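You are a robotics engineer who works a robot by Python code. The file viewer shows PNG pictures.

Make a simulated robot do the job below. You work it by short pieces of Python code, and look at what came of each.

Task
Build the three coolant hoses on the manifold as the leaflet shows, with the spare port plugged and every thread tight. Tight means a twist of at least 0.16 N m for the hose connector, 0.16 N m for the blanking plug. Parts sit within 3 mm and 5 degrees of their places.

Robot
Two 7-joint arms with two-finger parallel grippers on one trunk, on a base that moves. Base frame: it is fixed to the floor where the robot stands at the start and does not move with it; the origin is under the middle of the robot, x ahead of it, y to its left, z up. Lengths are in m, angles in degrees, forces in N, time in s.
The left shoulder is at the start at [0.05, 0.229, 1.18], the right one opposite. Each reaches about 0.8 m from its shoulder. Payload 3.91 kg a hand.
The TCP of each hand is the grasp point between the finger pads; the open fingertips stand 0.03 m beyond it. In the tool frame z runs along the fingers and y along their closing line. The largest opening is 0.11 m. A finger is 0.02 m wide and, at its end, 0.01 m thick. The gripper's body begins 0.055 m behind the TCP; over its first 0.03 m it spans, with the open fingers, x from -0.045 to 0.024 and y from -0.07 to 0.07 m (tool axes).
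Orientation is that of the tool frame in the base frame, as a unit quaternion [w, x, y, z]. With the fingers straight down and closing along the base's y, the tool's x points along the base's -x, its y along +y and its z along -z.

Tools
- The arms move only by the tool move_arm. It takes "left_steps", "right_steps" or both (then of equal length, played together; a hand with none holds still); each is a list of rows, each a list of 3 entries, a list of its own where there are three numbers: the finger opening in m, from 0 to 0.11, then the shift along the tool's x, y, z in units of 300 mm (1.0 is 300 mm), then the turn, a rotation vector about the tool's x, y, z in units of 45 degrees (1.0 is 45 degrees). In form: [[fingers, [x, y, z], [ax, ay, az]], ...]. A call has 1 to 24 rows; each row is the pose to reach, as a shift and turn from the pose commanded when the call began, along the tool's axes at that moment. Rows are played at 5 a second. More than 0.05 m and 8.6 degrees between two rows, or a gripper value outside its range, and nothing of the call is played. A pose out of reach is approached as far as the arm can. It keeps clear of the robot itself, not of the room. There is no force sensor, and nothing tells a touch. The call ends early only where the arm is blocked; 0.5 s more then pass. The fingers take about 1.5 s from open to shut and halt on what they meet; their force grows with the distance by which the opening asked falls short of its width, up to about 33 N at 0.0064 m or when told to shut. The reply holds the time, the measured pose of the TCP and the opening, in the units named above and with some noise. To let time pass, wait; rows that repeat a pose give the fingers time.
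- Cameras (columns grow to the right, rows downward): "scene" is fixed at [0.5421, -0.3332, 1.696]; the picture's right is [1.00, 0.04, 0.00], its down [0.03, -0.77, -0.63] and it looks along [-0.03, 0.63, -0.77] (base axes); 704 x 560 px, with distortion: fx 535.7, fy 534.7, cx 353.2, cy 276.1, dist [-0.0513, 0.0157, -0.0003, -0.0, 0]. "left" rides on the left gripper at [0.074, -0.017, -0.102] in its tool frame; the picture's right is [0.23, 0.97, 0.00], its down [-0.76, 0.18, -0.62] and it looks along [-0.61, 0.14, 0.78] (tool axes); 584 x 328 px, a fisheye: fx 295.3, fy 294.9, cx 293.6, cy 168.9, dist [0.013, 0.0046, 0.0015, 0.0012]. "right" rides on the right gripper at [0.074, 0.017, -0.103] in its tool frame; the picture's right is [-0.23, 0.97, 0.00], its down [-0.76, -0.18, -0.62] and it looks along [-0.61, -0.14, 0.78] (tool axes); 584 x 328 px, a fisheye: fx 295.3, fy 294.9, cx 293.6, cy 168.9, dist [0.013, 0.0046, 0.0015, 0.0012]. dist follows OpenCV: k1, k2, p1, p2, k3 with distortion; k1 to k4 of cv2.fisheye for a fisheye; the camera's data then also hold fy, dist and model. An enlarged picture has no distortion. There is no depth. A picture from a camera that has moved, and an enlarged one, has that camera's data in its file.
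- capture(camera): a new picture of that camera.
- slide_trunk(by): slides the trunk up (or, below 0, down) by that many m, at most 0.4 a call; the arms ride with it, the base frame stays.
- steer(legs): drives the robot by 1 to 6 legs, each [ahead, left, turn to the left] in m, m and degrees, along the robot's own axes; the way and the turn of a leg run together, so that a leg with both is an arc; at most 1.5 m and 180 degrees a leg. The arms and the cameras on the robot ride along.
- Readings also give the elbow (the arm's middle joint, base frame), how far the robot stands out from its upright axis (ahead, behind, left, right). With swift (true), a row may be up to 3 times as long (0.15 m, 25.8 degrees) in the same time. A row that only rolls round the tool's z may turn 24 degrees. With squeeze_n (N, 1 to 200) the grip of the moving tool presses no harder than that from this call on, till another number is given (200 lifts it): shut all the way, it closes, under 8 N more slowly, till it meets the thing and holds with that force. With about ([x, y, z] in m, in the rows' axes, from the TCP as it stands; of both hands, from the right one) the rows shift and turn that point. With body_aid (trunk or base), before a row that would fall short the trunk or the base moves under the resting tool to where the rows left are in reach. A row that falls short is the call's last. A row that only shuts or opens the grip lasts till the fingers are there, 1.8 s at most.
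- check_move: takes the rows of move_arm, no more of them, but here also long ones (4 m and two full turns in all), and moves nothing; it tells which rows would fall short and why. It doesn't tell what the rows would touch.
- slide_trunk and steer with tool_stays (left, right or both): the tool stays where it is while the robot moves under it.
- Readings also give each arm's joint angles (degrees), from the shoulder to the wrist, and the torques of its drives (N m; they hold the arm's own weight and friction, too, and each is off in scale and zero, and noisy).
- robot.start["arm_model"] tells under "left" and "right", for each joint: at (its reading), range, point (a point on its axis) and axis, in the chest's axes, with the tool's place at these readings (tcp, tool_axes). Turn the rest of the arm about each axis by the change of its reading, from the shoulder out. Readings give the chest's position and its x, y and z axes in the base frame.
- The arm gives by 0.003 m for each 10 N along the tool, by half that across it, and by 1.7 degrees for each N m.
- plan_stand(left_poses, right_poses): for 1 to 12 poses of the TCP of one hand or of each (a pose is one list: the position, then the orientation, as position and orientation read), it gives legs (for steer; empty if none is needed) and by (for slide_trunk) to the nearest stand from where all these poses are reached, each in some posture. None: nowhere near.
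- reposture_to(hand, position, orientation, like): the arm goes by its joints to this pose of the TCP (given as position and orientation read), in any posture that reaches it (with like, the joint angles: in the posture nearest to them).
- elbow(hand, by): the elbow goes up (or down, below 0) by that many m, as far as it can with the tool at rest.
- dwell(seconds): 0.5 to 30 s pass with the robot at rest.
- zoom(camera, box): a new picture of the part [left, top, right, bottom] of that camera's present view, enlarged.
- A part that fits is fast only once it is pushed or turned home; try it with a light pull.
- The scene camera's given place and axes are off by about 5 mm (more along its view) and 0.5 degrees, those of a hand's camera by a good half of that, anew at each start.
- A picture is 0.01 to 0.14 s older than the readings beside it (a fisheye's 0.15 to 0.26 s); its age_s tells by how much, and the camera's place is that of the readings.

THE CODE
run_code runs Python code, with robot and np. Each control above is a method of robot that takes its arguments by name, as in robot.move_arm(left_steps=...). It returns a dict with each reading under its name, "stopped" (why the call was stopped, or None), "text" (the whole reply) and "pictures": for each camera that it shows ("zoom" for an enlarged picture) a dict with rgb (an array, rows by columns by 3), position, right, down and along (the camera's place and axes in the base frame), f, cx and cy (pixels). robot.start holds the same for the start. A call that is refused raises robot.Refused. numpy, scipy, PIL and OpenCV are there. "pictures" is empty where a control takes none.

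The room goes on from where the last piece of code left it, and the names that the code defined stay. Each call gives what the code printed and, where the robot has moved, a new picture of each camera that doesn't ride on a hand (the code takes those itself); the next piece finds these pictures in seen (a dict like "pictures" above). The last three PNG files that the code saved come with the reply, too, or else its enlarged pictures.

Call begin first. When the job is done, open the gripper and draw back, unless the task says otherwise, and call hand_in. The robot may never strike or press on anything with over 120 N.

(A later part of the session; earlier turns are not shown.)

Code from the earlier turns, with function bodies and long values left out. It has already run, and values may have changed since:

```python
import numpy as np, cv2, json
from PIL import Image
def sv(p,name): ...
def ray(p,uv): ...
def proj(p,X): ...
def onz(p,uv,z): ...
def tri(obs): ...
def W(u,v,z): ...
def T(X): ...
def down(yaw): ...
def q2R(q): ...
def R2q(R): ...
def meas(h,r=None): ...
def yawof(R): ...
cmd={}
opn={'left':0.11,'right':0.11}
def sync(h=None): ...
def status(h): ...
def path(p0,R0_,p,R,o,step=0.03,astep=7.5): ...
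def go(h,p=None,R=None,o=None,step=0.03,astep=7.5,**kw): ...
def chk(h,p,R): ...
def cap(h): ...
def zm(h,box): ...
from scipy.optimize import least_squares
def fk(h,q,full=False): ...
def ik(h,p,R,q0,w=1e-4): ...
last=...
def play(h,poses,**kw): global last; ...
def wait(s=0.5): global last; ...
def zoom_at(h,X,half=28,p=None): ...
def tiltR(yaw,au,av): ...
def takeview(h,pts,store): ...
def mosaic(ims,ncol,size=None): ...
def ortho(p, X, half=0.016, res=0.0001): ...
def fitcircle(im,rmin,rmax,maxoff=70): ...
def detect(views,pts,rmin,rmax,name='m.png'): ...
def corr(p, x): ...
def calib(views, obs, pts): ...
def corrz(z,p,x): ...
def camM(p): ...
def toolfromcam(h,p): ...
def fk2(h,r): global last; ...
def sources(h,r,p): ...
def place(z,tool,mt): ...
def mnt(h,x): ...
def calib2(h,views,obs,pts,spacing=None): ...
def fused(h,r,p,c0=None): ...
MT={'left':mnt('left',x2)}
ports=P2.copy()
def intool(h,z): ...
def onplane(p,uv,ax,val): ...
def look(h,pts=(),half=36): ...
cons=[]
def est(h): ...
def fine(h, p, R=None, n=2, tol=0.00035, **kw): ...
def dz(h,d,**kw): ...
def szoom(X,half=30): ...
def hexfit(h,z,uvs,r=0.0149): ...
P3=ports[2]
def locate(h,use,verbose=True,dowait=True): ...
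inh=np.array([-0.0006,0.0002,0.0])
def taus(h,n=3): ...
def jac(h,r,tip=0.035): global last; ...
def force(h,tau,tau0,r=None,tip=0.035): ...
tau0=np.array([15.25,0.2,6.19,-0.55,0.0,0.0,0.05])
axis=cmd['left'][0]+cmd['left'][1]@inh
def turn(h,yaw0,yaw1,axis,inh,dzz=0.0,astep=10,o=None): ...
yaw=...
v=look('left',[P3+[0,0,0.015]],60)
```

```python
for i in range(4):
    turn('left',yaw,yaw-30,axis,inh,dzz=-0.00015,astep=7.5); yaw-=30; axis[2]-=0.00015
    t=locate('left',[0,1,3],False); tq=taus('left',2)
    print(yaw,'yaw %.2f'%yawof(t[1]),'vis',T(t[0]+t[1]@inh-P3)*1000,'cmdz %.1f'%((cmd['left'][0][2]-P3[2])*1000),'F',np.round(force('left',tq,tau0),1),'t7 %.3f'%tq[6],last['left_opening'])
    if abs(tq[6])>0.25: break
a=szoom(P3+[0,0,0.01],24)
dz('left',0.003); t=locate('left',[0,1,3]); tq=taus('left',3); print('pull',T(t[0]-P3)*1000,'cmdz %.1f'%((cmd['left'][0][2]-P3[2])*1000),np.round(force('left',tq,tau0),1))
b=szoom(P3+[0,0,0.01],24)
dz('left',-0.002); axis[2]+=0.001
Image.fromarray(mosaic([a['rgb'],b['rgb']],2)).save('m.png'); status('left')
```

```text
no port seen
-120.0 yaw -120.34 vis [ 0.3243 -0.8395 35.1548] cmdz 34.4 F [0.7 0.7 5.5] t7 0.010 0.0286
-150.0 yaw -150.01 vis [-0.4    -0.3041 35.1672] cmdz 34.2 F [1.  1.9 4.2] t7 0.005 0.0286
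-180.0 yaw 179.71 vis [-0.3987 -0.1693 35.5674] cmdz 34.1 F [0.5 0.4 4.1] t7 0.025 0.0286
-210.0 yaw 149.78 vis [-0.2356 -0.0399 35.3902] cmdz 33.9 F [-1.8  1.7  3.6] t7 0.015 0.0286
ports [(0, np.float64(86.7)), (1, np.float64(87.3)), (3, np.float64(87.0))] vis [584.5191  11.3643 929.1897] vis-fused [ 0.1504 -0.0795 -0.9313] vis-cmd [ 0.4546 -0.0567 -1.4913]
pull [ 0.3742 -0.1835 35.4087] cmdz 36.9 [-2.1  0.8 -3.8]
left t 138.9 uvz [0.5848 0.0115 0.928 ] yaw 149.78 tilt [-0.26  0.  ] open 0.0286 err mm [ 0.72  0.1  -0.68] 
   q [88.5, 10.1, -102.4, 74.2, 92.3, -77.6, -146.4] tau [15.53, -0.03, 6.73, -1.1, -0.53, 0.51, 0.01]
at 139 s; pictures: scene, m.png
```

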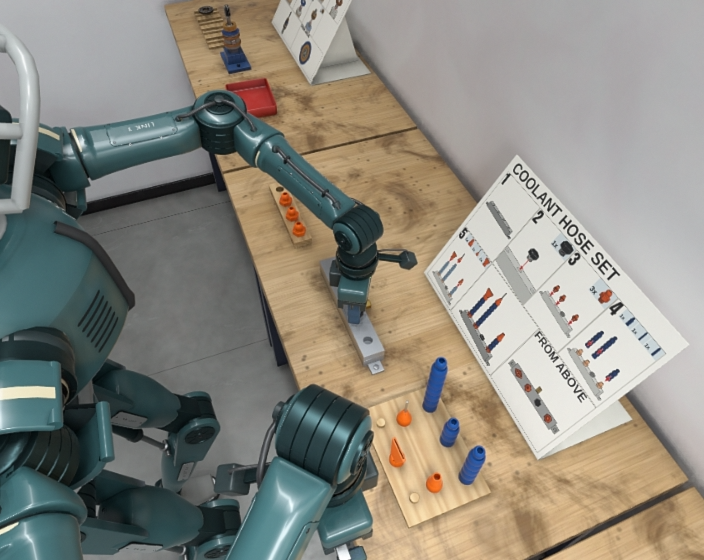

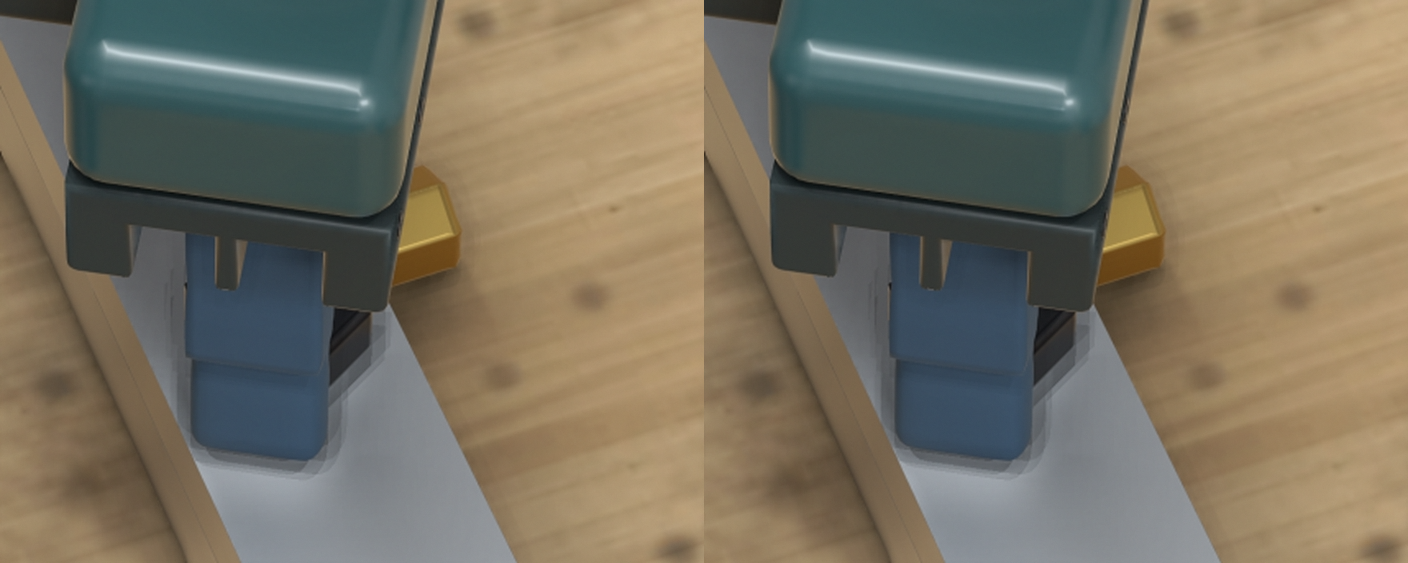

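```python
Z3=np.zeros(3)
def regrip(h,P,zrel,yaw_from,yaw_to,sq,use,oo=0.042):
    global axis
    go(h,o=oo)
    axis=P+W(-0.0004,-0.0001,zrel)
    turn(h,yaw_from,yaw_to,cmd[h][0]*[1,1,0]+[0,0,axis[2]],Z3,astep=20) if abs(cmd[h][0][2]-axis[2])<1e-6 else (go(h,axis),turn(h,yaw_from,yaw_to,axis,Z3,astep=20))
    go(h,axis); wait(0.5)
    t0=taus(h,3)
    go(h,o=0.0,squeeze_n=sq); wait(0.5)
    tq=taus(h,2); print('regrip: open',last[h+'_opening'],'F',np.round(force(h,tq,t0),1),'t7 free %.3f'%t0[6],'t7 %.3f'%tq[6])
    return t0
def screw(h,yaw0,yaw1,t7z,step=10,lim=0.10,pitch=0.0015,sg=1):
    global axis
    y=yaw0; log=[]
    while y>yaw1+1e-6:
        d=-pitch*step/360
        turn(h,y,y-step,axis,Z3,dzz=d,astep=10); y-=step; axis=axis+[0,0,d]
        t7=last[h+'_joint torques'][6]-t7z
        if abs(t7)>lim:
            wait(0.5); t7=taus(h,3)[6]-t7z
        log.append((y,round(float(t7),2),last[h+'_opening']))
        if abs(t7)>lim: break
    print(log); return y,abs(t7)>lim
t0=regrip('left',P3,0.0355,-210,90,12,[0,1])
yaw,hit=screw('left',90,-210,0.04); status('left')
sv(szoom(P3+[0,0,0.01],24),'z3.png')
v=look('left',[P3+[0,0,0.015]],60); sv(v['z'][0],'z1.png'); t=locate('left',[0,1,3])
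```

```text
regrip: open 0.0288 F [ 0.1 -0.   0.2] t7 free 0.033 t7 0.025
[(80, -0.06, 0.0288), (70, 0.03, 0.0288), (60, 0.03, 0.0288), (50, -0.02, 0.0288), (40, -0.02, 0.0288), (30, 0.0, 0.0288), (20, -0.06, 0.0288), (10, -0.07, 0.0288), (0, -0.06, 0.0288), (-10, -0.02, 0.0288), (-20, -0.02, 0.0288), (-30, 0.1, 0.0291), (-40, -0.01, 0.0289), (-50, -0.04, 0.0289), (-60, 0.1, 0.0289), (-70, -0.04, 0.0289), (-80, -0.06, 0.0289), (-90, 0.06, 0.0292), (-100, -0.03, 0.0292), (-110, -0.03, 0.0292), (-120, -0.02, 0.0292), (-130, 0.04, 0.0292), (-140, 0.07, 0.0292), (-150, -0.01, 0.0292), (-160, -0.03, 0.0291), (-170, -0.05, 0.0292), (-180, -0.01, 0.0289), (-190, -0.02, 0.0293), (-200, -0.06, 0.0293), (-210, -0.07, 0.029)]
left t 165.9 uvz [0.5852 0.0121 0.9296] yaw 150.00 tilt [-0.05 -0.1 ] open 0.029 err mm [1.41 0.68 1.57] 
   q [87.5, 10.7, -100.7, 74.9, 90.7, -78.5, -145.7] tau [17.86, -0.17, 8.42, -0.52, -0.27, 0.02, -0.03]
ports [(0, np.float64(86.0)), (1, np.float64(86.6)), (3, np.float64(86.2))] vis [583.9643  11.6807 928.9631] vis-fused [ 0.422  -0.2886  0.2039] vis-cmd [0.2194 0.2329 0.9321]
at 167 s; pictures: scene, z3.png, z1.png
```

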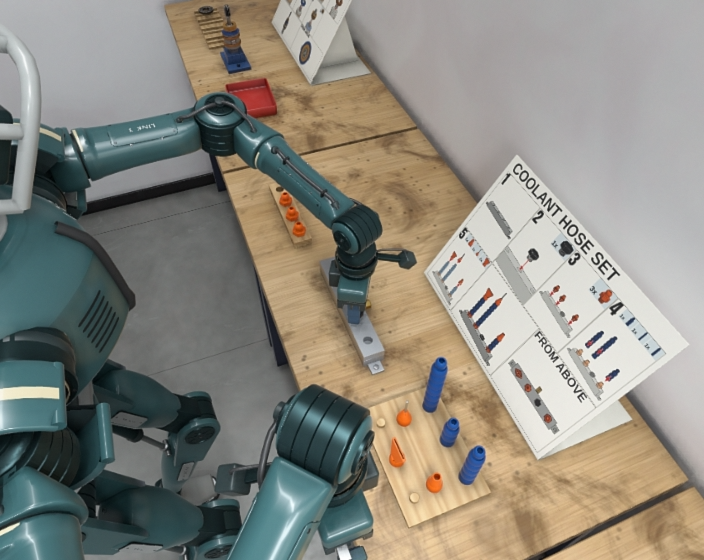

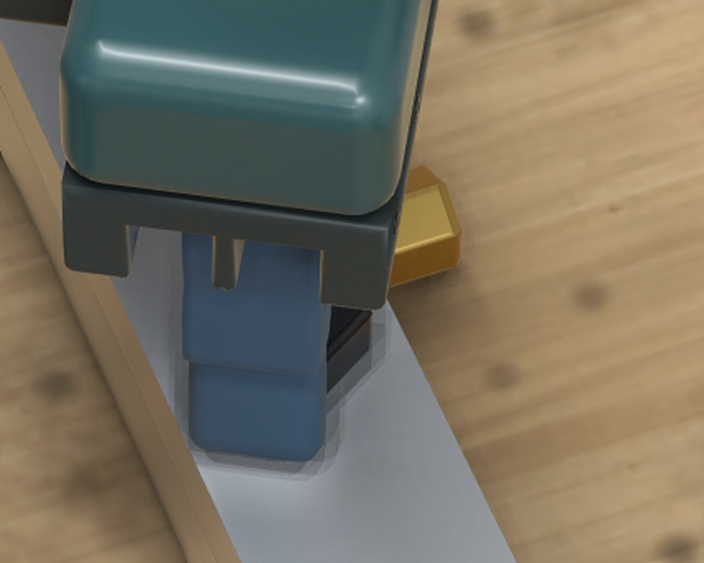

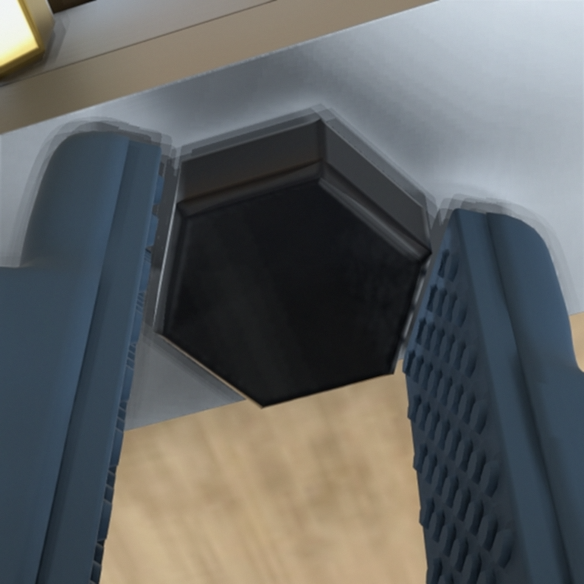

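```python
c,a,e=hexfit('left',v['z'][0],[(322,176),(430,254),(394,374),(262,407),(157,332),(180,212)]); print(c*1000,a,e,'top edge above manifold',(t[0][2]-c[2]-P3[2])*1000)
print(np.round(force('left',taus('left',3),tau0),1))
t0=regrip('left',P3,0.0345,-210,90,12,[0,1])
yaw,hit=screw('left',90,-210,0.04,lim=0.12); status('left')
sv(szoom(P3+[0,0,0.01],24),'z3.png')
v=look('left',[P3+[0,0,0.015]],60); sv(v['z'][0],'z1.png'); t=locate('left',[0,1,3])
```

```text
[-2.4194  0.7422 26.0591] -0.8654179805481981 2.6037409862661347 top edge above manifold 9.123046644476162
[-0.8  0.1 -5.9]
regrip: open 0.0288 F [ 2.7 -1.  -0.5] t7 free 0.027 t7 0.035
[(80, -0.06, 0.0288), (70, -0.01, 0.0288), (60, 0.01, 0.029), (50, -0.05, 0.029), (40, -0.02, 0.029), (30, 0.02, 0.029), (20, 0.01, 0.029), (10, -0.02, 0.029), (0, -0.03, 0.029), (-10, -0.03, 0.029), (-20, -0.04, 0.029), (-30, -0.06, 0.029), (-40, -0.03, 0.029), (-50, -0.02, 0.029), (-60, 0.03, 0.029), (-70, -0.07, 0.029), (-80, -0.06, 0.029), (-90, -0.01, 0.029), (-100, -0.02, 0.029), (-110, -0.07, 0.029), (-120, -0.02, 0.029), (-130, -0.04, 0.029), (-140, 0.03, 0.029), (-150, -0.1, 0.029), (-160, -0.07, 0.0291), (-170, -0.06, 0.0289), (-180, -0.07, 0.0289), (-190, -0.07, 0.0289), (-200, -0.01, 0.0289), (-210, -0.01, 0.0289)]
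left t 194.9 uvz [0.5836 0.0119 0.9284] yaw 149.89 tilt [-0.1   0.05] open 0.0289 err mm [-0.1   0.45  1.37] 
   q [88.6, 10.6, -101.4, 75.0, 91.7, -78.4, -145.9] tau [18.87, 0.56, 9.41, -0.61, -0.21, 0.03, 0.03]
ports [(0, np.float64(85.3)), (1, np.float64(86.1)), (3, np.float64(85.9))] vis [584.2581  11.5721 928.4125] vis-fused [0.4809 0.1142 0.8526] vis-cmd [0.5132 0.1243 1.3815]
at 196 s; pictures: scene, z3.png, z1.png
```

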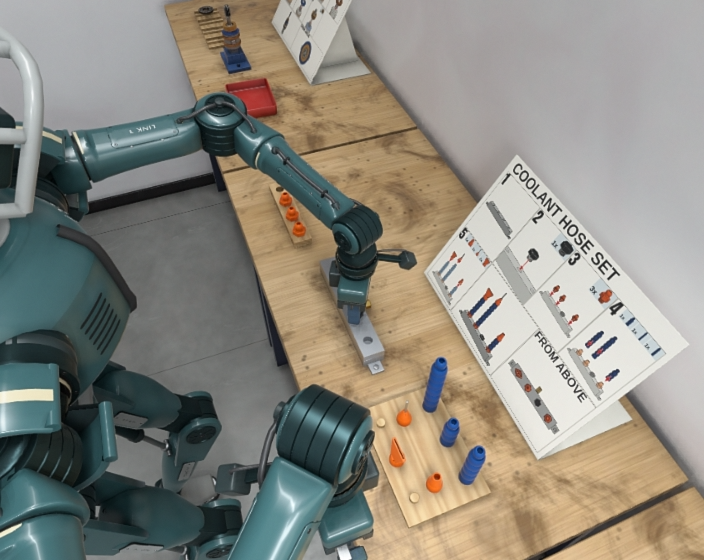

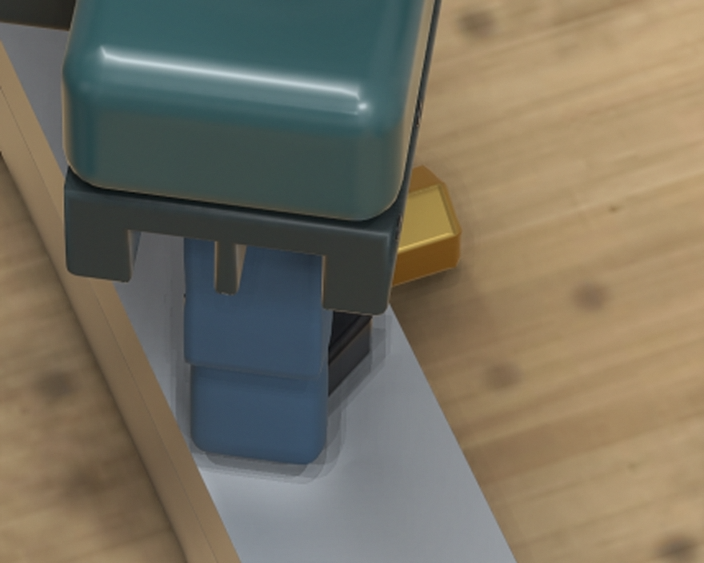

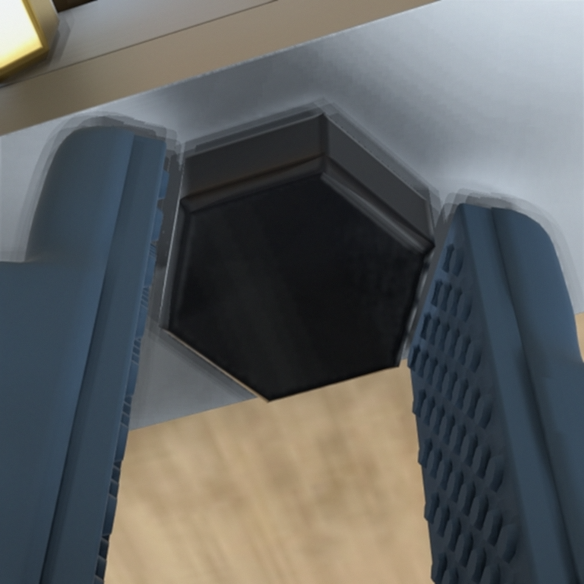

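```python
print(last['text'])
go('left',o=0.042); t=locate('left',[0,1,3]); print(taus('left',3),last['chest position'],last['left_joint angles'])
turn('left',-210,90,axis,Z3,astep=20); t=locate('left',[0,1,3]); print(taus('left',3),last['chest position'],last['left_joint angles'])
sv(szoom(P3+[0,0,0.01],24),'z3.png')
v=look('left',[P3+[0,0,0.012]],60); sv(v['z'][0],'z1.png')
```

```text
t: 196.0
left_position: [0.5326, 0.239, 0.9284]
left_orientation: [0.001, 0.998, -0.062, -0.001]
left_opening: 0.0289
left_joint angles: [88.5, 10.6, -101.3, 75.0, 91.7, -78.4, -145.8]
left_joint torques: [19.51, 0.35, 9.07, -0.63, -0.35, 0.11, 0.04]
left_elbow: [0.2995, 0.4177, 1.1782]
right_position: [0.5195, -0.1697, 1.1201]
right_orientation: [-0.001, -0.2, 0.98, 0.0]
right_opening: 0.11
right_joint angles: [101.6, 82.5, -77.4, 121.8, -75.4, 109.5, -138.0]
right_joint torques: [6.66, -1.72, 8.45, 0.75, 0.05, -0.15, -0.11]
right_elbow: [0.3837, -0.4175, 1.2065]
trunk travel left (down, up): [-0.411, 0.092]
robot x, y, heading: [0.0703, 0.036, 23.3]
stands out: [0.601, 0.295, 0.333, 0.597]
chest position: [0.0739, 0.0326, 1.1906]
chest axes: [[0.9196, 0.3928, -0.0006], [-0.3928, 0.9196, 0.0], [0.0005, 0.0002, 1.0]]
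ports [(0, np.float64(85.0)), (3, np.float64(85.4))] vis [584.3115  11.5409 929.1567] vis-fused [0.1139 0.1301 1.5118] vis-cmd [0.5666 0.0931 2.1257]
[15.1033  0.1867  6.25   -0.0167 -0.03   -0.0333  0.03  ] [0.0744, 0.0319, 1.1907] [88.5, 10.6, -101.2, 74.8, 91.7, -78.6, -146.0]
ports [(1, np.float64(85.6))] vis [583.3543  11.2255 928.7922] vis-fused [-0.2137  0.1917  0.8556] vis-cmd [-0.3906 -0.2223  1.7612]
[15.1767  0.4467  6.2433 -0.32   -0.0067  0.0333  0.03  ] [0.0744, 0.0319, 1.1903] [90.9, 10.0, -104.8, 75.0, 94.8, -76.1, 154.1]
at 204 s; pictures: scene, z3.png, z1.png
```

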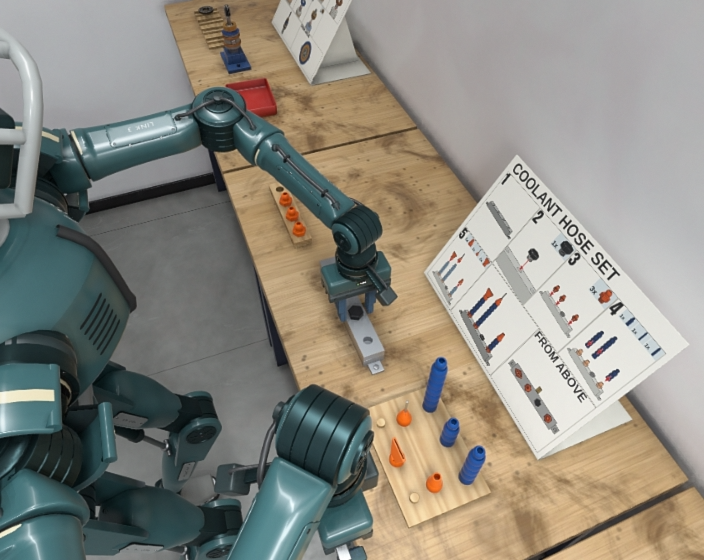

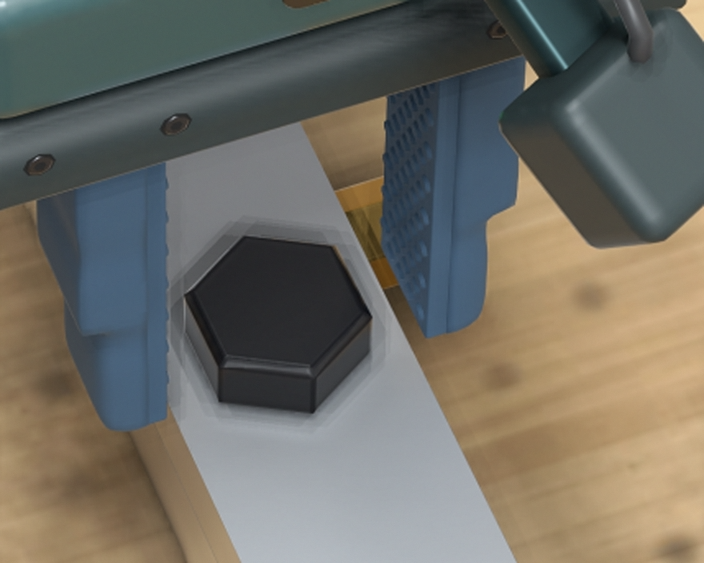

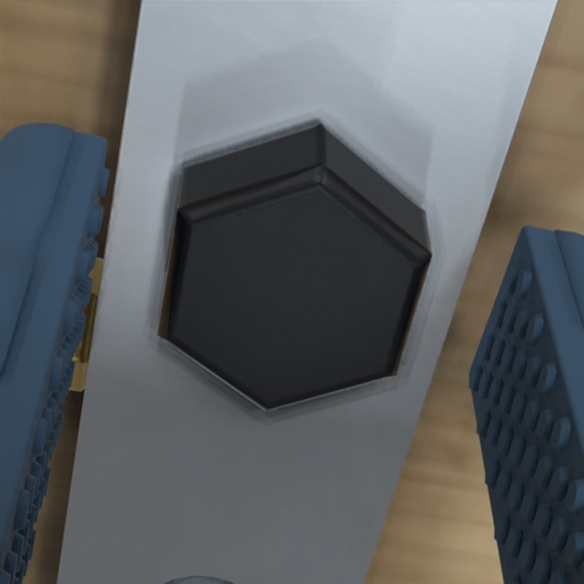

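```python
axis=cmd['left'][0]+W(0.0003,0.0001,-0.0018); go('left',axis); t=locate('left',[0,1]); print(np.round(T(t[0]-P3)*1000,2))
t0=taus('left',3)
go('left',o=0.0,squeeze_n=12); wait(0.5); print(np.round(force('left',taus('left',2),t0),1))
yaw,hit=screw('left',90,-210,0.035,step=6,lim=0.10); status('left')
sv(szoom(P3+[0,0,0.01],24),'z3.png')
v=look('left',[P3+[0,0,0.012]],60); sv(v['z'][0],'z1.png'); t=locate('left',[0,1,3])
```

```text
ports [(1, np.float64(86.0))] vis [583.4488  11.55   926.415 ] vis-fused [-0.4088  0.0136  0.2479] vis-cmd [-0.5961  0.0022  1.1841]
[-0.7   0.   32.63]
[-0.1  0.1  0.3]
[(84, -0.02, 0.029), (78, -0.04, 0.029), (72, -0.06, 0.029), (66, -0.03, 0.029), (60, -0.05, 0.029), (54, 0.02, 0.029), (48, -0.05, 0.029), (42, 0.04, 0.029), (36, -0.06, 0.029), (30, 0.02, 0.029), (24, 0.01, 0.029), (18, -0.08, 0.029), (12, -0.03, 0.029), (6, -0.1, 0.029), (0, -0.01, 0.029), (-6, -0.08, 0.029), (-12, -0.01, 0.029), (-18, -0.05, 0.029), (-24, 0.01, 0.029), (-30, -0.04, 0.029), (-36, -0.03, 0.029), (-42, -0.05, 0.029), (-48, -0.05, 0.029), (-54, -0.05, 0.029), (-60, -0.03, 0.029), (-66, -0.08, 0.029), (-72, -0.06, 0.029), (-78, 0.04, 0.0287), (-84, 0.05, 0.028), (-90, -0.03, 0.0272), (-96, -0.02, 0.0257), (-102, -0.01, 0.0255), (-108, -0.17, 0.0255)]
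left t 231.9 uvz [0.5852 0.0112 0.9284] yaw -107.73 tilt [-0.11 -0.3 ] open 0.0255 err mm [ 1.17 -0.31  3.99] 
   q [88.3, 10.6, -101.3, 74.8, 91.6, -78.1, -43.6] tau [13.97, -0.24, 5.62, 0.06, -0.15, -0.02, -0.13]
ports [(3, np.float64(84.8))] vis [583.8961  10.0603 927.8829] vis-fused [-0.3864 -0.4128  1.7185] vis-cmd [-0.1488 -1.4875  3.4769]
at 233 s; pictures: scene, z3.png, z1.png
```

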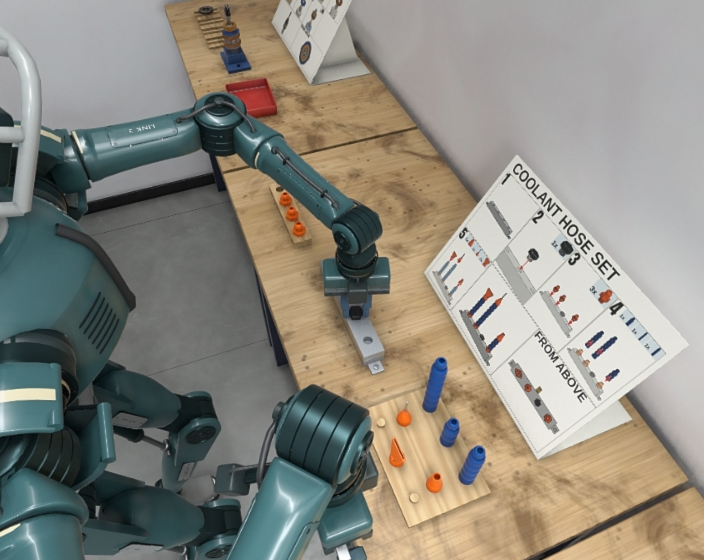

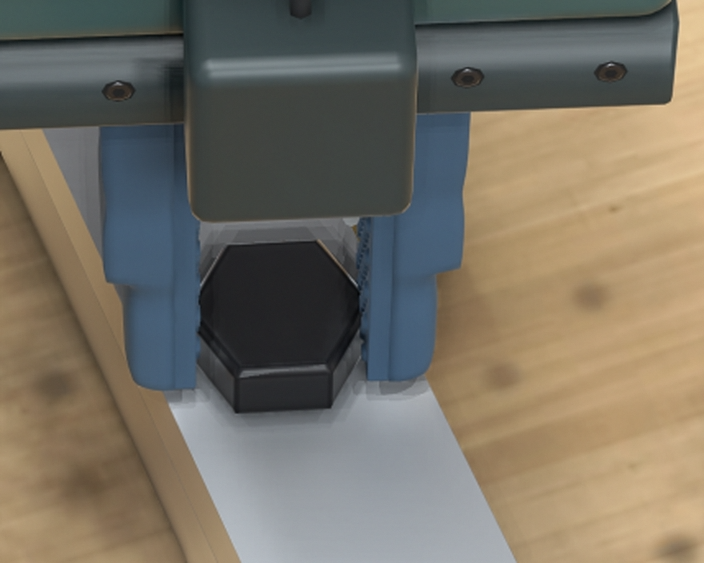

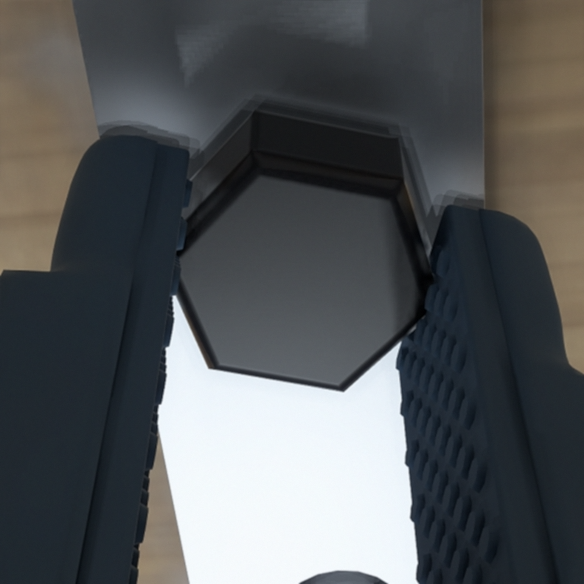

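```python
def tighten(h,y,t7z,target=0.32,step=1.0,maxdeg=40):
    log=[]; y0=y
    while y>y0-maxdeg:
        t7=taus(h,4)[6]-t7z; log.append((y,round(float(t7),3),last[h+'_opening']))
        if abs(t7)>=target: break
        turn(h,y,y-step,axis,Z3); y-=step; wait(0.5)
    print(log); return y
go('left',o=0.0,squeeze_n=25); wait(0.5)
yaw=tighten('left',yaw,0.035); status('left')
sv(szoom(P3+[0,0,0.01],24),'z3.png')
v=look('left',[P3+[0,0,0.012]],60); sv(v['z'][0],'z1.png')
```

```text
[(-108, -0.168, 0.025), (-109.0, -0.195, 0.025), (-110.0, -0.198, 0.025), (-111.0, -0.205, 0.025), (-112.0, -0.223, 0.025), (-113.0, -0.23, 0.025), (-114.0, -0.275, 0.025), (-115.0, -0.262, 0.025), (-116.0, -0.275, 0.025), (-117.0, -0.267, 0.025), (-118.0, -0.28, 0.025), (-119.0, -0.272, 0.025), (-120.0, -0.258, 0.025), (-121.0, -0.29, 0.025), (-122.0, -0.27, 0.025), (-123.0, -0.465, 0.025)]
left t 273.5 uvz [0.5849 0.0113 0.9283] yaw -122.08 tilt [-0.07 -0.14] open 0.025 err mm [ 0.85 -0.29  3.89] 
   q [87.8, 10.7, -100.6, 75.0, 90.9, -78.6, -57.8] tau [13.7, 0.08, 5.08, -0.01, -0.24, -0.28, -0.45]
at 274 s; pictures: scene, z3.png, z1.png
```

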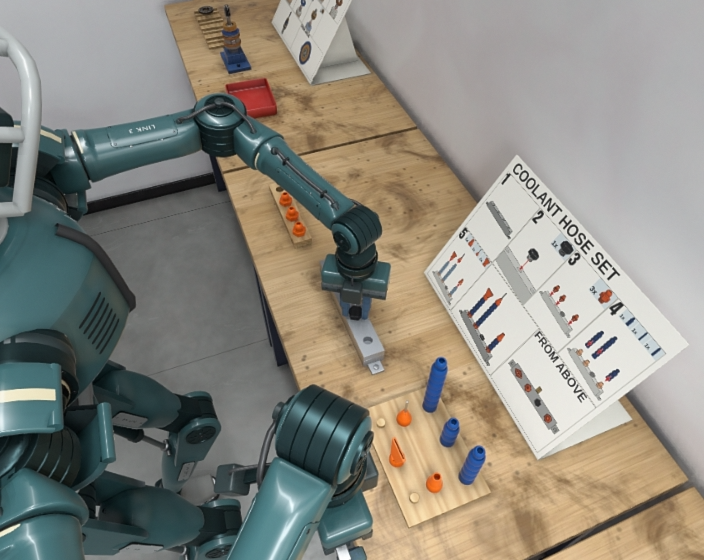

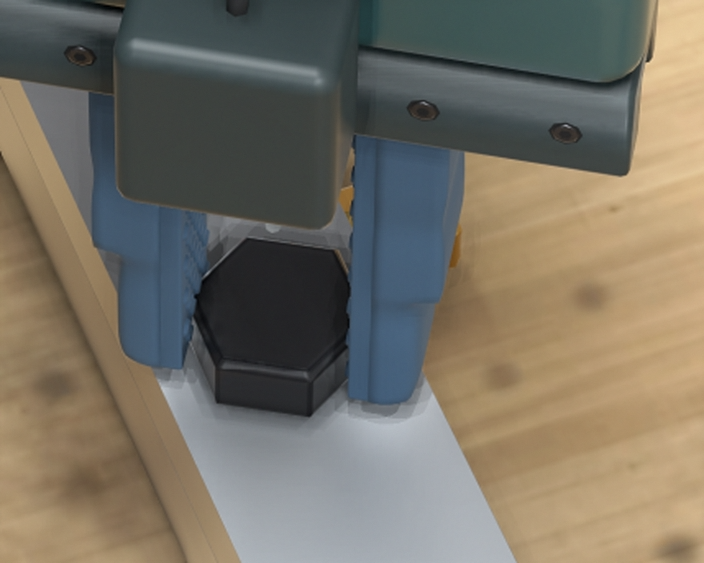

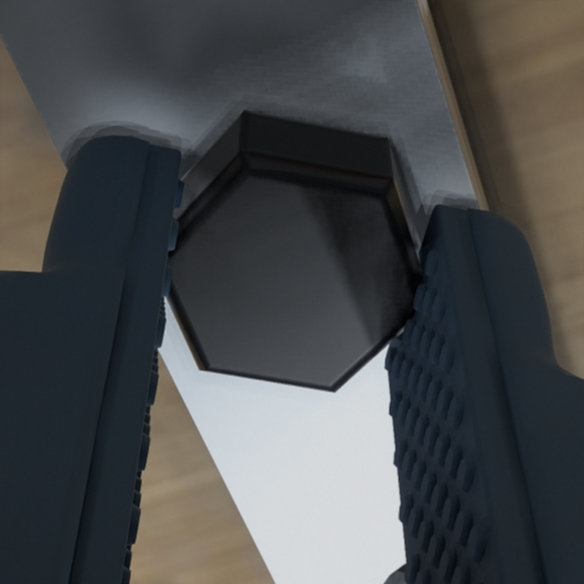

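```python
turn('left',yaw,yaw+0.8,axis,Z3); yaw+=0.8
go('left',o=0.042); dz('left',0.03,step=0.01); dz('left',0.04)
def anchor(h,p=None,R=None):
    global last
    p=cmd[h][0] if p is None else p; R=cmd[h][1] if R is None else R
    last=robot.reposture_to(hand=h,position=list(map(float,p)),orientation=R2q(R),like=list(map(float,last[h+'_joint angles'])))
    if last['stopped']: print(last['stopped']); sync(h); raise RuntimeError('anchor stopped')
    cmd[h]=(np.array(p),R)
go('left',W(0.584,0.04,1.0),down(0)); t=locate('left',[0,1,3]); status('left')
anchor('left'); t=locate('left',[0,1,3]); status('left')
v=look('left',[P3+[0,0,0.01]],40); sv(v['z'][0],'z1.png')
sv(szoom(P3+[0,0,0.01],24),'z3.png')
```

```text
ports [(0, np.float64(84.8)), (1, np.float64(85.2)), (3, np.float64(85.2))] vis [ 584.8406   39.3274 1003.8073] vis-fused [0.3016 0.185  2.5106] vis-cmd [ 0.8406 -0.6726  3.8073]
left t 281.8 uvz [0.5845 0.0396 1.0031] yaw -0.04 tilt [0. 0.] open 0.042 err mm [ 0.52 -0.45  3.1 ] 
   q [98.8, 15.6, -102.6, 80.2, 100.2, -81.4, 62.7] tau [14.76, 0.96, 6.62, -0.88, 0.02, 0.0, 0.01]
ports [(0, np.float64(85.9)), (1, np.float64(86.2)), (3, np.float64(86.4))] vis [ 584.1724   40.2662 1000.06  ] vis-fused [ 0.1116  0.6463 -0.1549] vis-cmd [0.1724 0.2662 0.06  ]
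left t 283.1 uvz [0.5848 0.0398 0.9999] yaw -0.04 tilt [0. 0.] open 0.042 err mm [ 0.82 -0.25 -0.1 ] 
   q [97.3, 16.1, -100.3, 80.5, 98.4, -82.9, 63.0] tau [15.07, -0.15, 6.33, -0.77, 0.0, 0.02, 0.06]
at 284 s; pictures: scene, z1.png, z3.png
```

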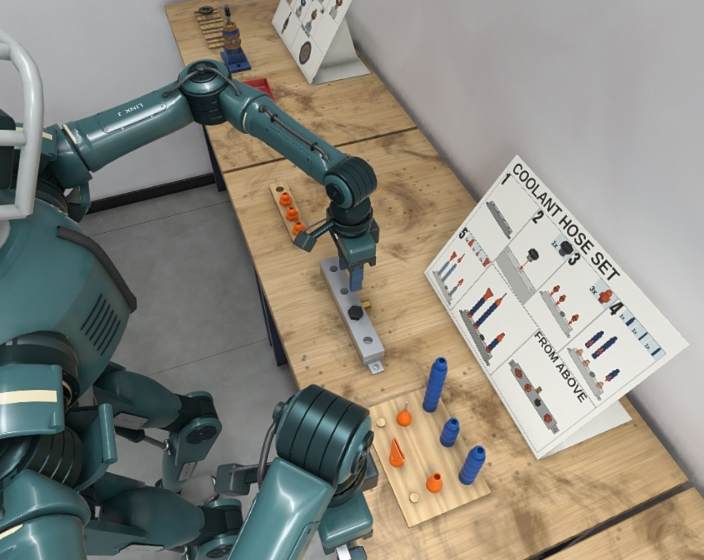

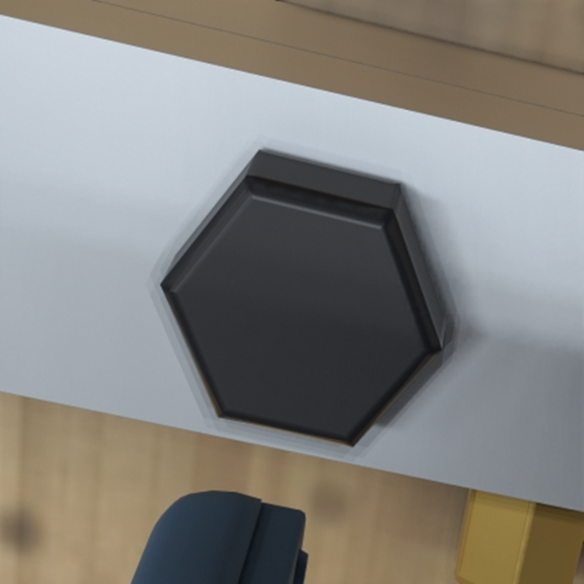

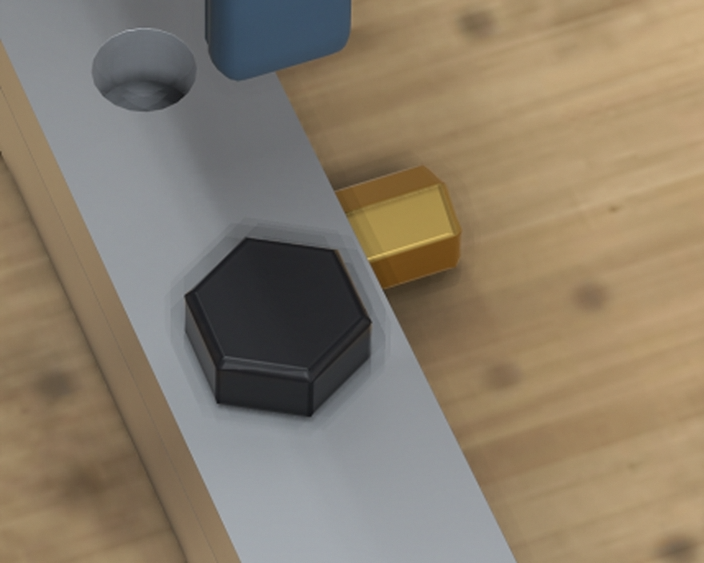

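```python
zl=zm('scene',[420,150,700,460])
cs=[(338,11),(654,352),(379,558),(173,223)]
rs_=[ray(zl,c) for c in cs]
def f(t):
    P=[o+d*k for (o,d),k in zip(rs_,t)]
    return np.r_[(P[0]+P[2]-P[1]-P[3]),(P[2][2]+P[3][2])/2-0.866,(P[1]-P[0])@(P[3]-P[0])]
s=least_squares(f,[1,1,1,1.]); LP=[o+d*k for (o,d),k in zip(rs_,s.x)]; print([T(x) for x in LP],s.fun)
ex=LP[1]-LP[0]; ey=LP[3]-LP[0]; print(np.linalg.norm(ex),np.linalg.norm(ey))
def leaf(z,x0,x1,y0,y1,res=0.00015):
    xs=np.arange(x0,x1,res/np.linalg.norm(ex)); ys=np.arange(y0,y1,res/np.linalg.norm(ey))
    X,Y=np.meshgrid(xs,ys); P=LP[0]+X.ravel()[:,None]*ex+Y.ravel()[:,None]*ey
    uv=proj(z,P).reshape(*X.shape,2).astype(np.float32); return cv2.remap(z['rgb'],uv[...,0],uv[...,1],cv2.INTER_CUBIC)
Image.fromarray(leaf(zl,0,1,0,1,0.0004)).save('m.png')
Image.fromarray(leaf(zm('scene',[490,335,580,445]),0.6,1,0.55,1)).save('z1.png')
Image.fromarray(leaf(zm('scene',[445,275,535,375]),0.3,0.68,0.55,1)).save('z2.png')
```

```text
[array([0.8905, 0.0761, 1.1225]), array([ 0.8961, -0.3344,  1.1215]), array([ 0.7495, -0.3355,  0.8655]), array([0.7439, 0.075 , 0.8665])] [-0.0001  0.     -0.      0.     -0.0001]
0.4105814523336396 0.2950121290737957
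at 284 s; pictures: m.png, z1.png, z2.png
```

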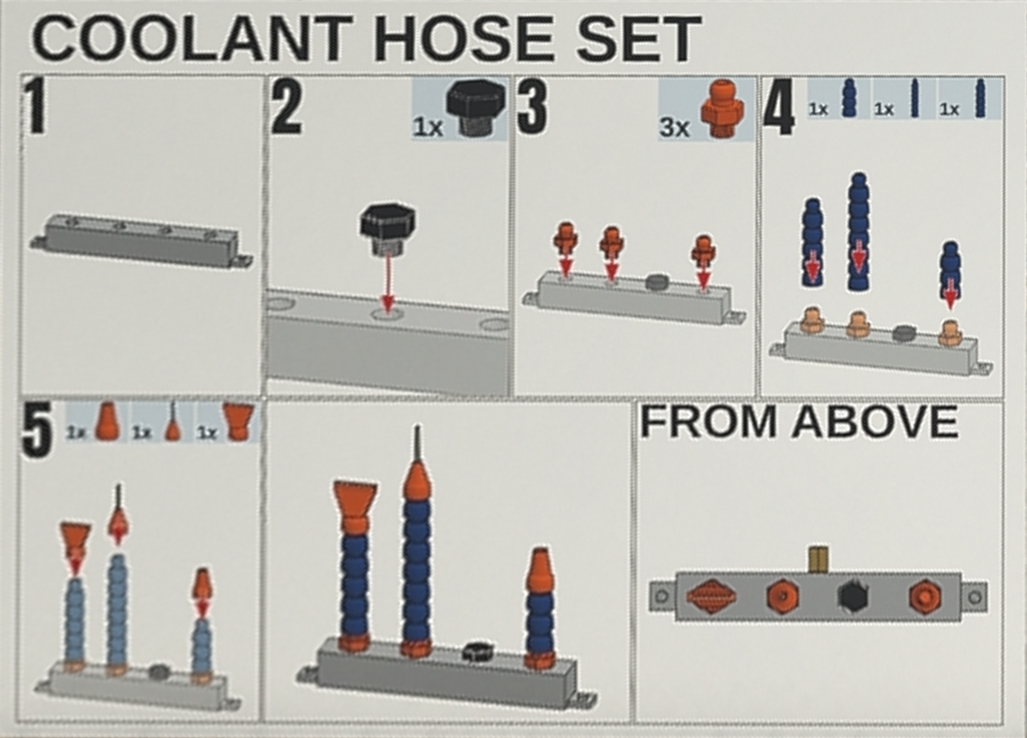

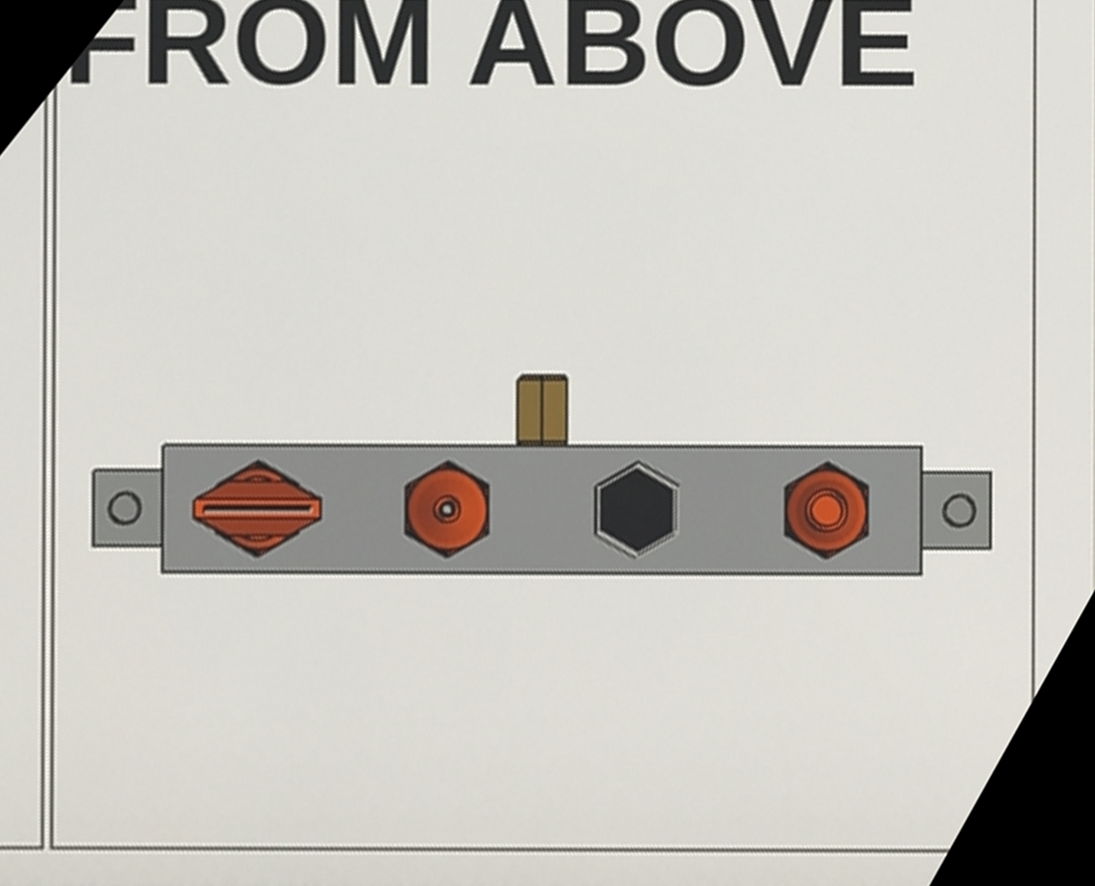

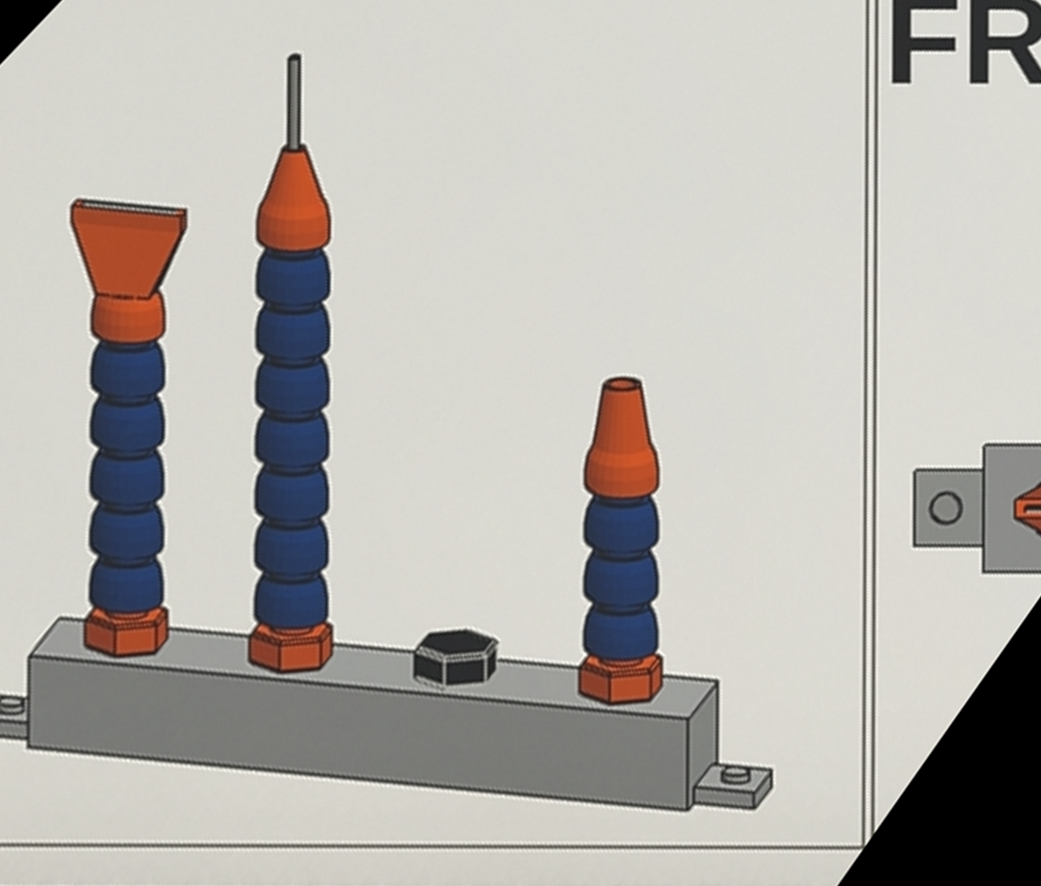

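```python
def circ(h,X,rmm,half=30,tl=None,maxoff=50,tolr=5):
    # centre of a level circle near X, from a fresh enlarged picture
    p=cap(h); tl=tl or fused(h,last,p,cmd[h]); z=zoom_at(h,X,half,place(p,tl,MT[h]))
    if z is None: return None
    z=place(z,tl,MT[h]); im,back=ortho(z,X); cx,cy,r,s,fr=fitcircle(im,rmm*10-tolr,rmm*10+tolr,maxoff)
    im=im.copy(); cv2.circle(im,(int(cx*16),int(cy*16)),int(r*16),(0,255,0),1,cv2.LINE_AA,4)
    return dict(X=back(cx,cy),r=r/10,fr=fr,z=z,uv=proj(z,back(cx,cy)),im=im,tool=tl)
def pick_con(X):
    X=X.copy(); X[2]=0.9055
    go('left',X*[1,1,0]+[0,0,0.99],down(30),o=0.040)
    anchor('left',X*[1,1,0]+[0,0,0.97],down(30))
    go('left',X*[1,1,0]+[0,0,0.9105]+W(-0.0004,-0.0002,0),step=0.012); wait(0.6)
    for i in range(2):
        c=circ('left',X,4.6); tl=c['tool']; e=c['X']-tl[0]; e[2]=0
        print('bore r %.2f fr %.2f'%(c['r'],c['fr']),'seen',T(c['X']),'tool',T(tl[0]),'off',T(e)*1000)
        if np.linalg.norm(e)<0.0006 or c['fr']<0.7: break
        go('left',cmd['left'][0]+e*0.8); wait(0.6)
    return c
c=pick_con(cons[2]); Image.fromarray(c['im']).save('z2.png')
v=look('left',[cons[2]-[0,0,0.012]],65); sv(v['z'][0],'z1.png'); status('left')
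```

```text
bore r 4.48 fr 1.00 seen [0.5525 0.2667 0.9055] tool [0.5515 0.2669 0.9109] off [ 1.0357 -0.2523  0.    ]
bore r 4.46 fr 1.00 seen [0.5524 0.2663 0.9055] tool [0.5522 0.2654 0.9107] off [0.2229 0.8884 0.    ]
left t 291.3 uvz [0.5537 0.2659 0.9101] yaw 29.87 tilt [0.33 0.25] open 0.0399 err mm [ 0.93 -0.88 -0.4 ] 
   q [87.5, 51.7, -103.5, 97.3, 86.2, -74.8, 76.1] tau [12.48, 0.47, 6.79, 0.76, -0.01, -0.05, 0.07]
at 291 s; pictures: scene, z2.png, z1.png
```

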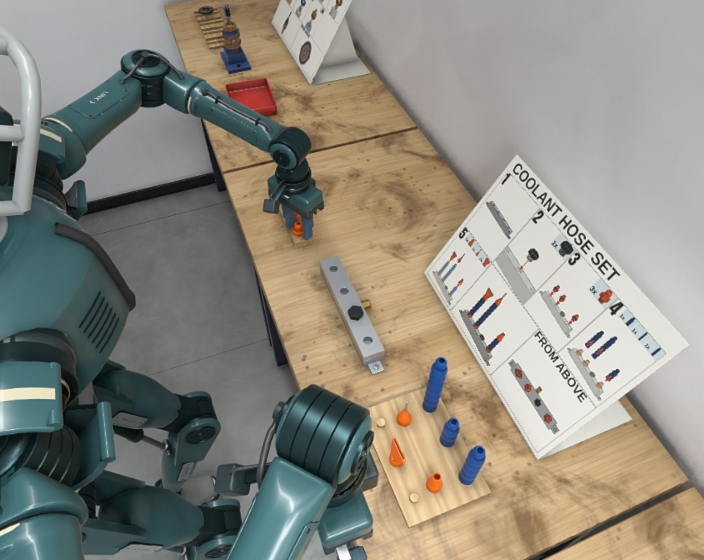

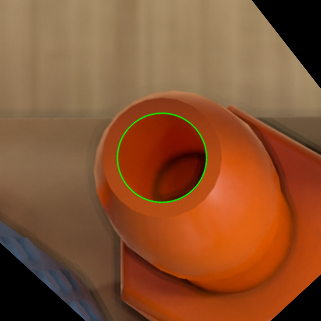

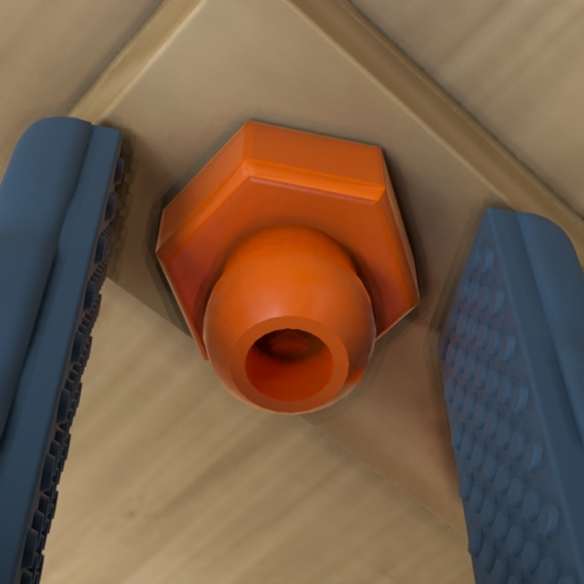

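```python
def lift_con():
    go('left',o=0.0,squeeze_n=25); wait(0.5); print('opening',last['left_opening'])
    dz('left',0.02,step=0.005); dz('left',0.06,step=0.02); wait(0.5)
    tl=est('left'); X=tl[0]+tl[1]@[0,0,0.005]
    c=circ('left',X,4.5,tl=tl); inh=tl[1].T@(c['X']-tl[0]); print('in hand',inh*1000,c['r'],c['fr'],'opening',last['left_opening'])
    return inh*[1,1,0]
inh=lift_con()
v=look('left',[cmd['left'][0]-[0,0,0.017]],65); sv(v['z'][0],'z1.png')
P=ports[3]
print(chk('left',P+[0,0,0.033],down(90)))
go('left',P+[0,0,0.095],down(30)); go('left',P+[0,0,0.075],down(90)); status('left')
go('left',P+[0,0,0.052]-down(90)@inh+W(-0.0005,0,0),step=0.01)
t=locate('left',[0,1]); print('off',T(t[0]+t[1]@inh-P)*1000)
sv(szoom(P+[0,0,0.015],26),'z3.png'); sv(cap('left'),'l.png')
```

```text
opening 0.0249
in hand [ 0.2431 -0.0411  4.9987] 4.451274039571464 1.0 opening 0.0249
every row is in reach
left t 300.7 uvz [ 0.5856 -0.0482  0.9677] yaw 89.84 tilt [-0.1  -0.06] open 0.0249 err mm [ 1.09  0.21 -1.04] 
   q [92.3, 0.4, -99.8, 65.8, 96.2, -81.9, 154.7] tau [14.87, 0.47, 6.03, -0.72, -0.08, 0.06, 0.07]
no port seen
off [-0.7317 -1.4693 52.3409]
at 302 s; pictures: scene, z1.png, z3.png, l.png
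```

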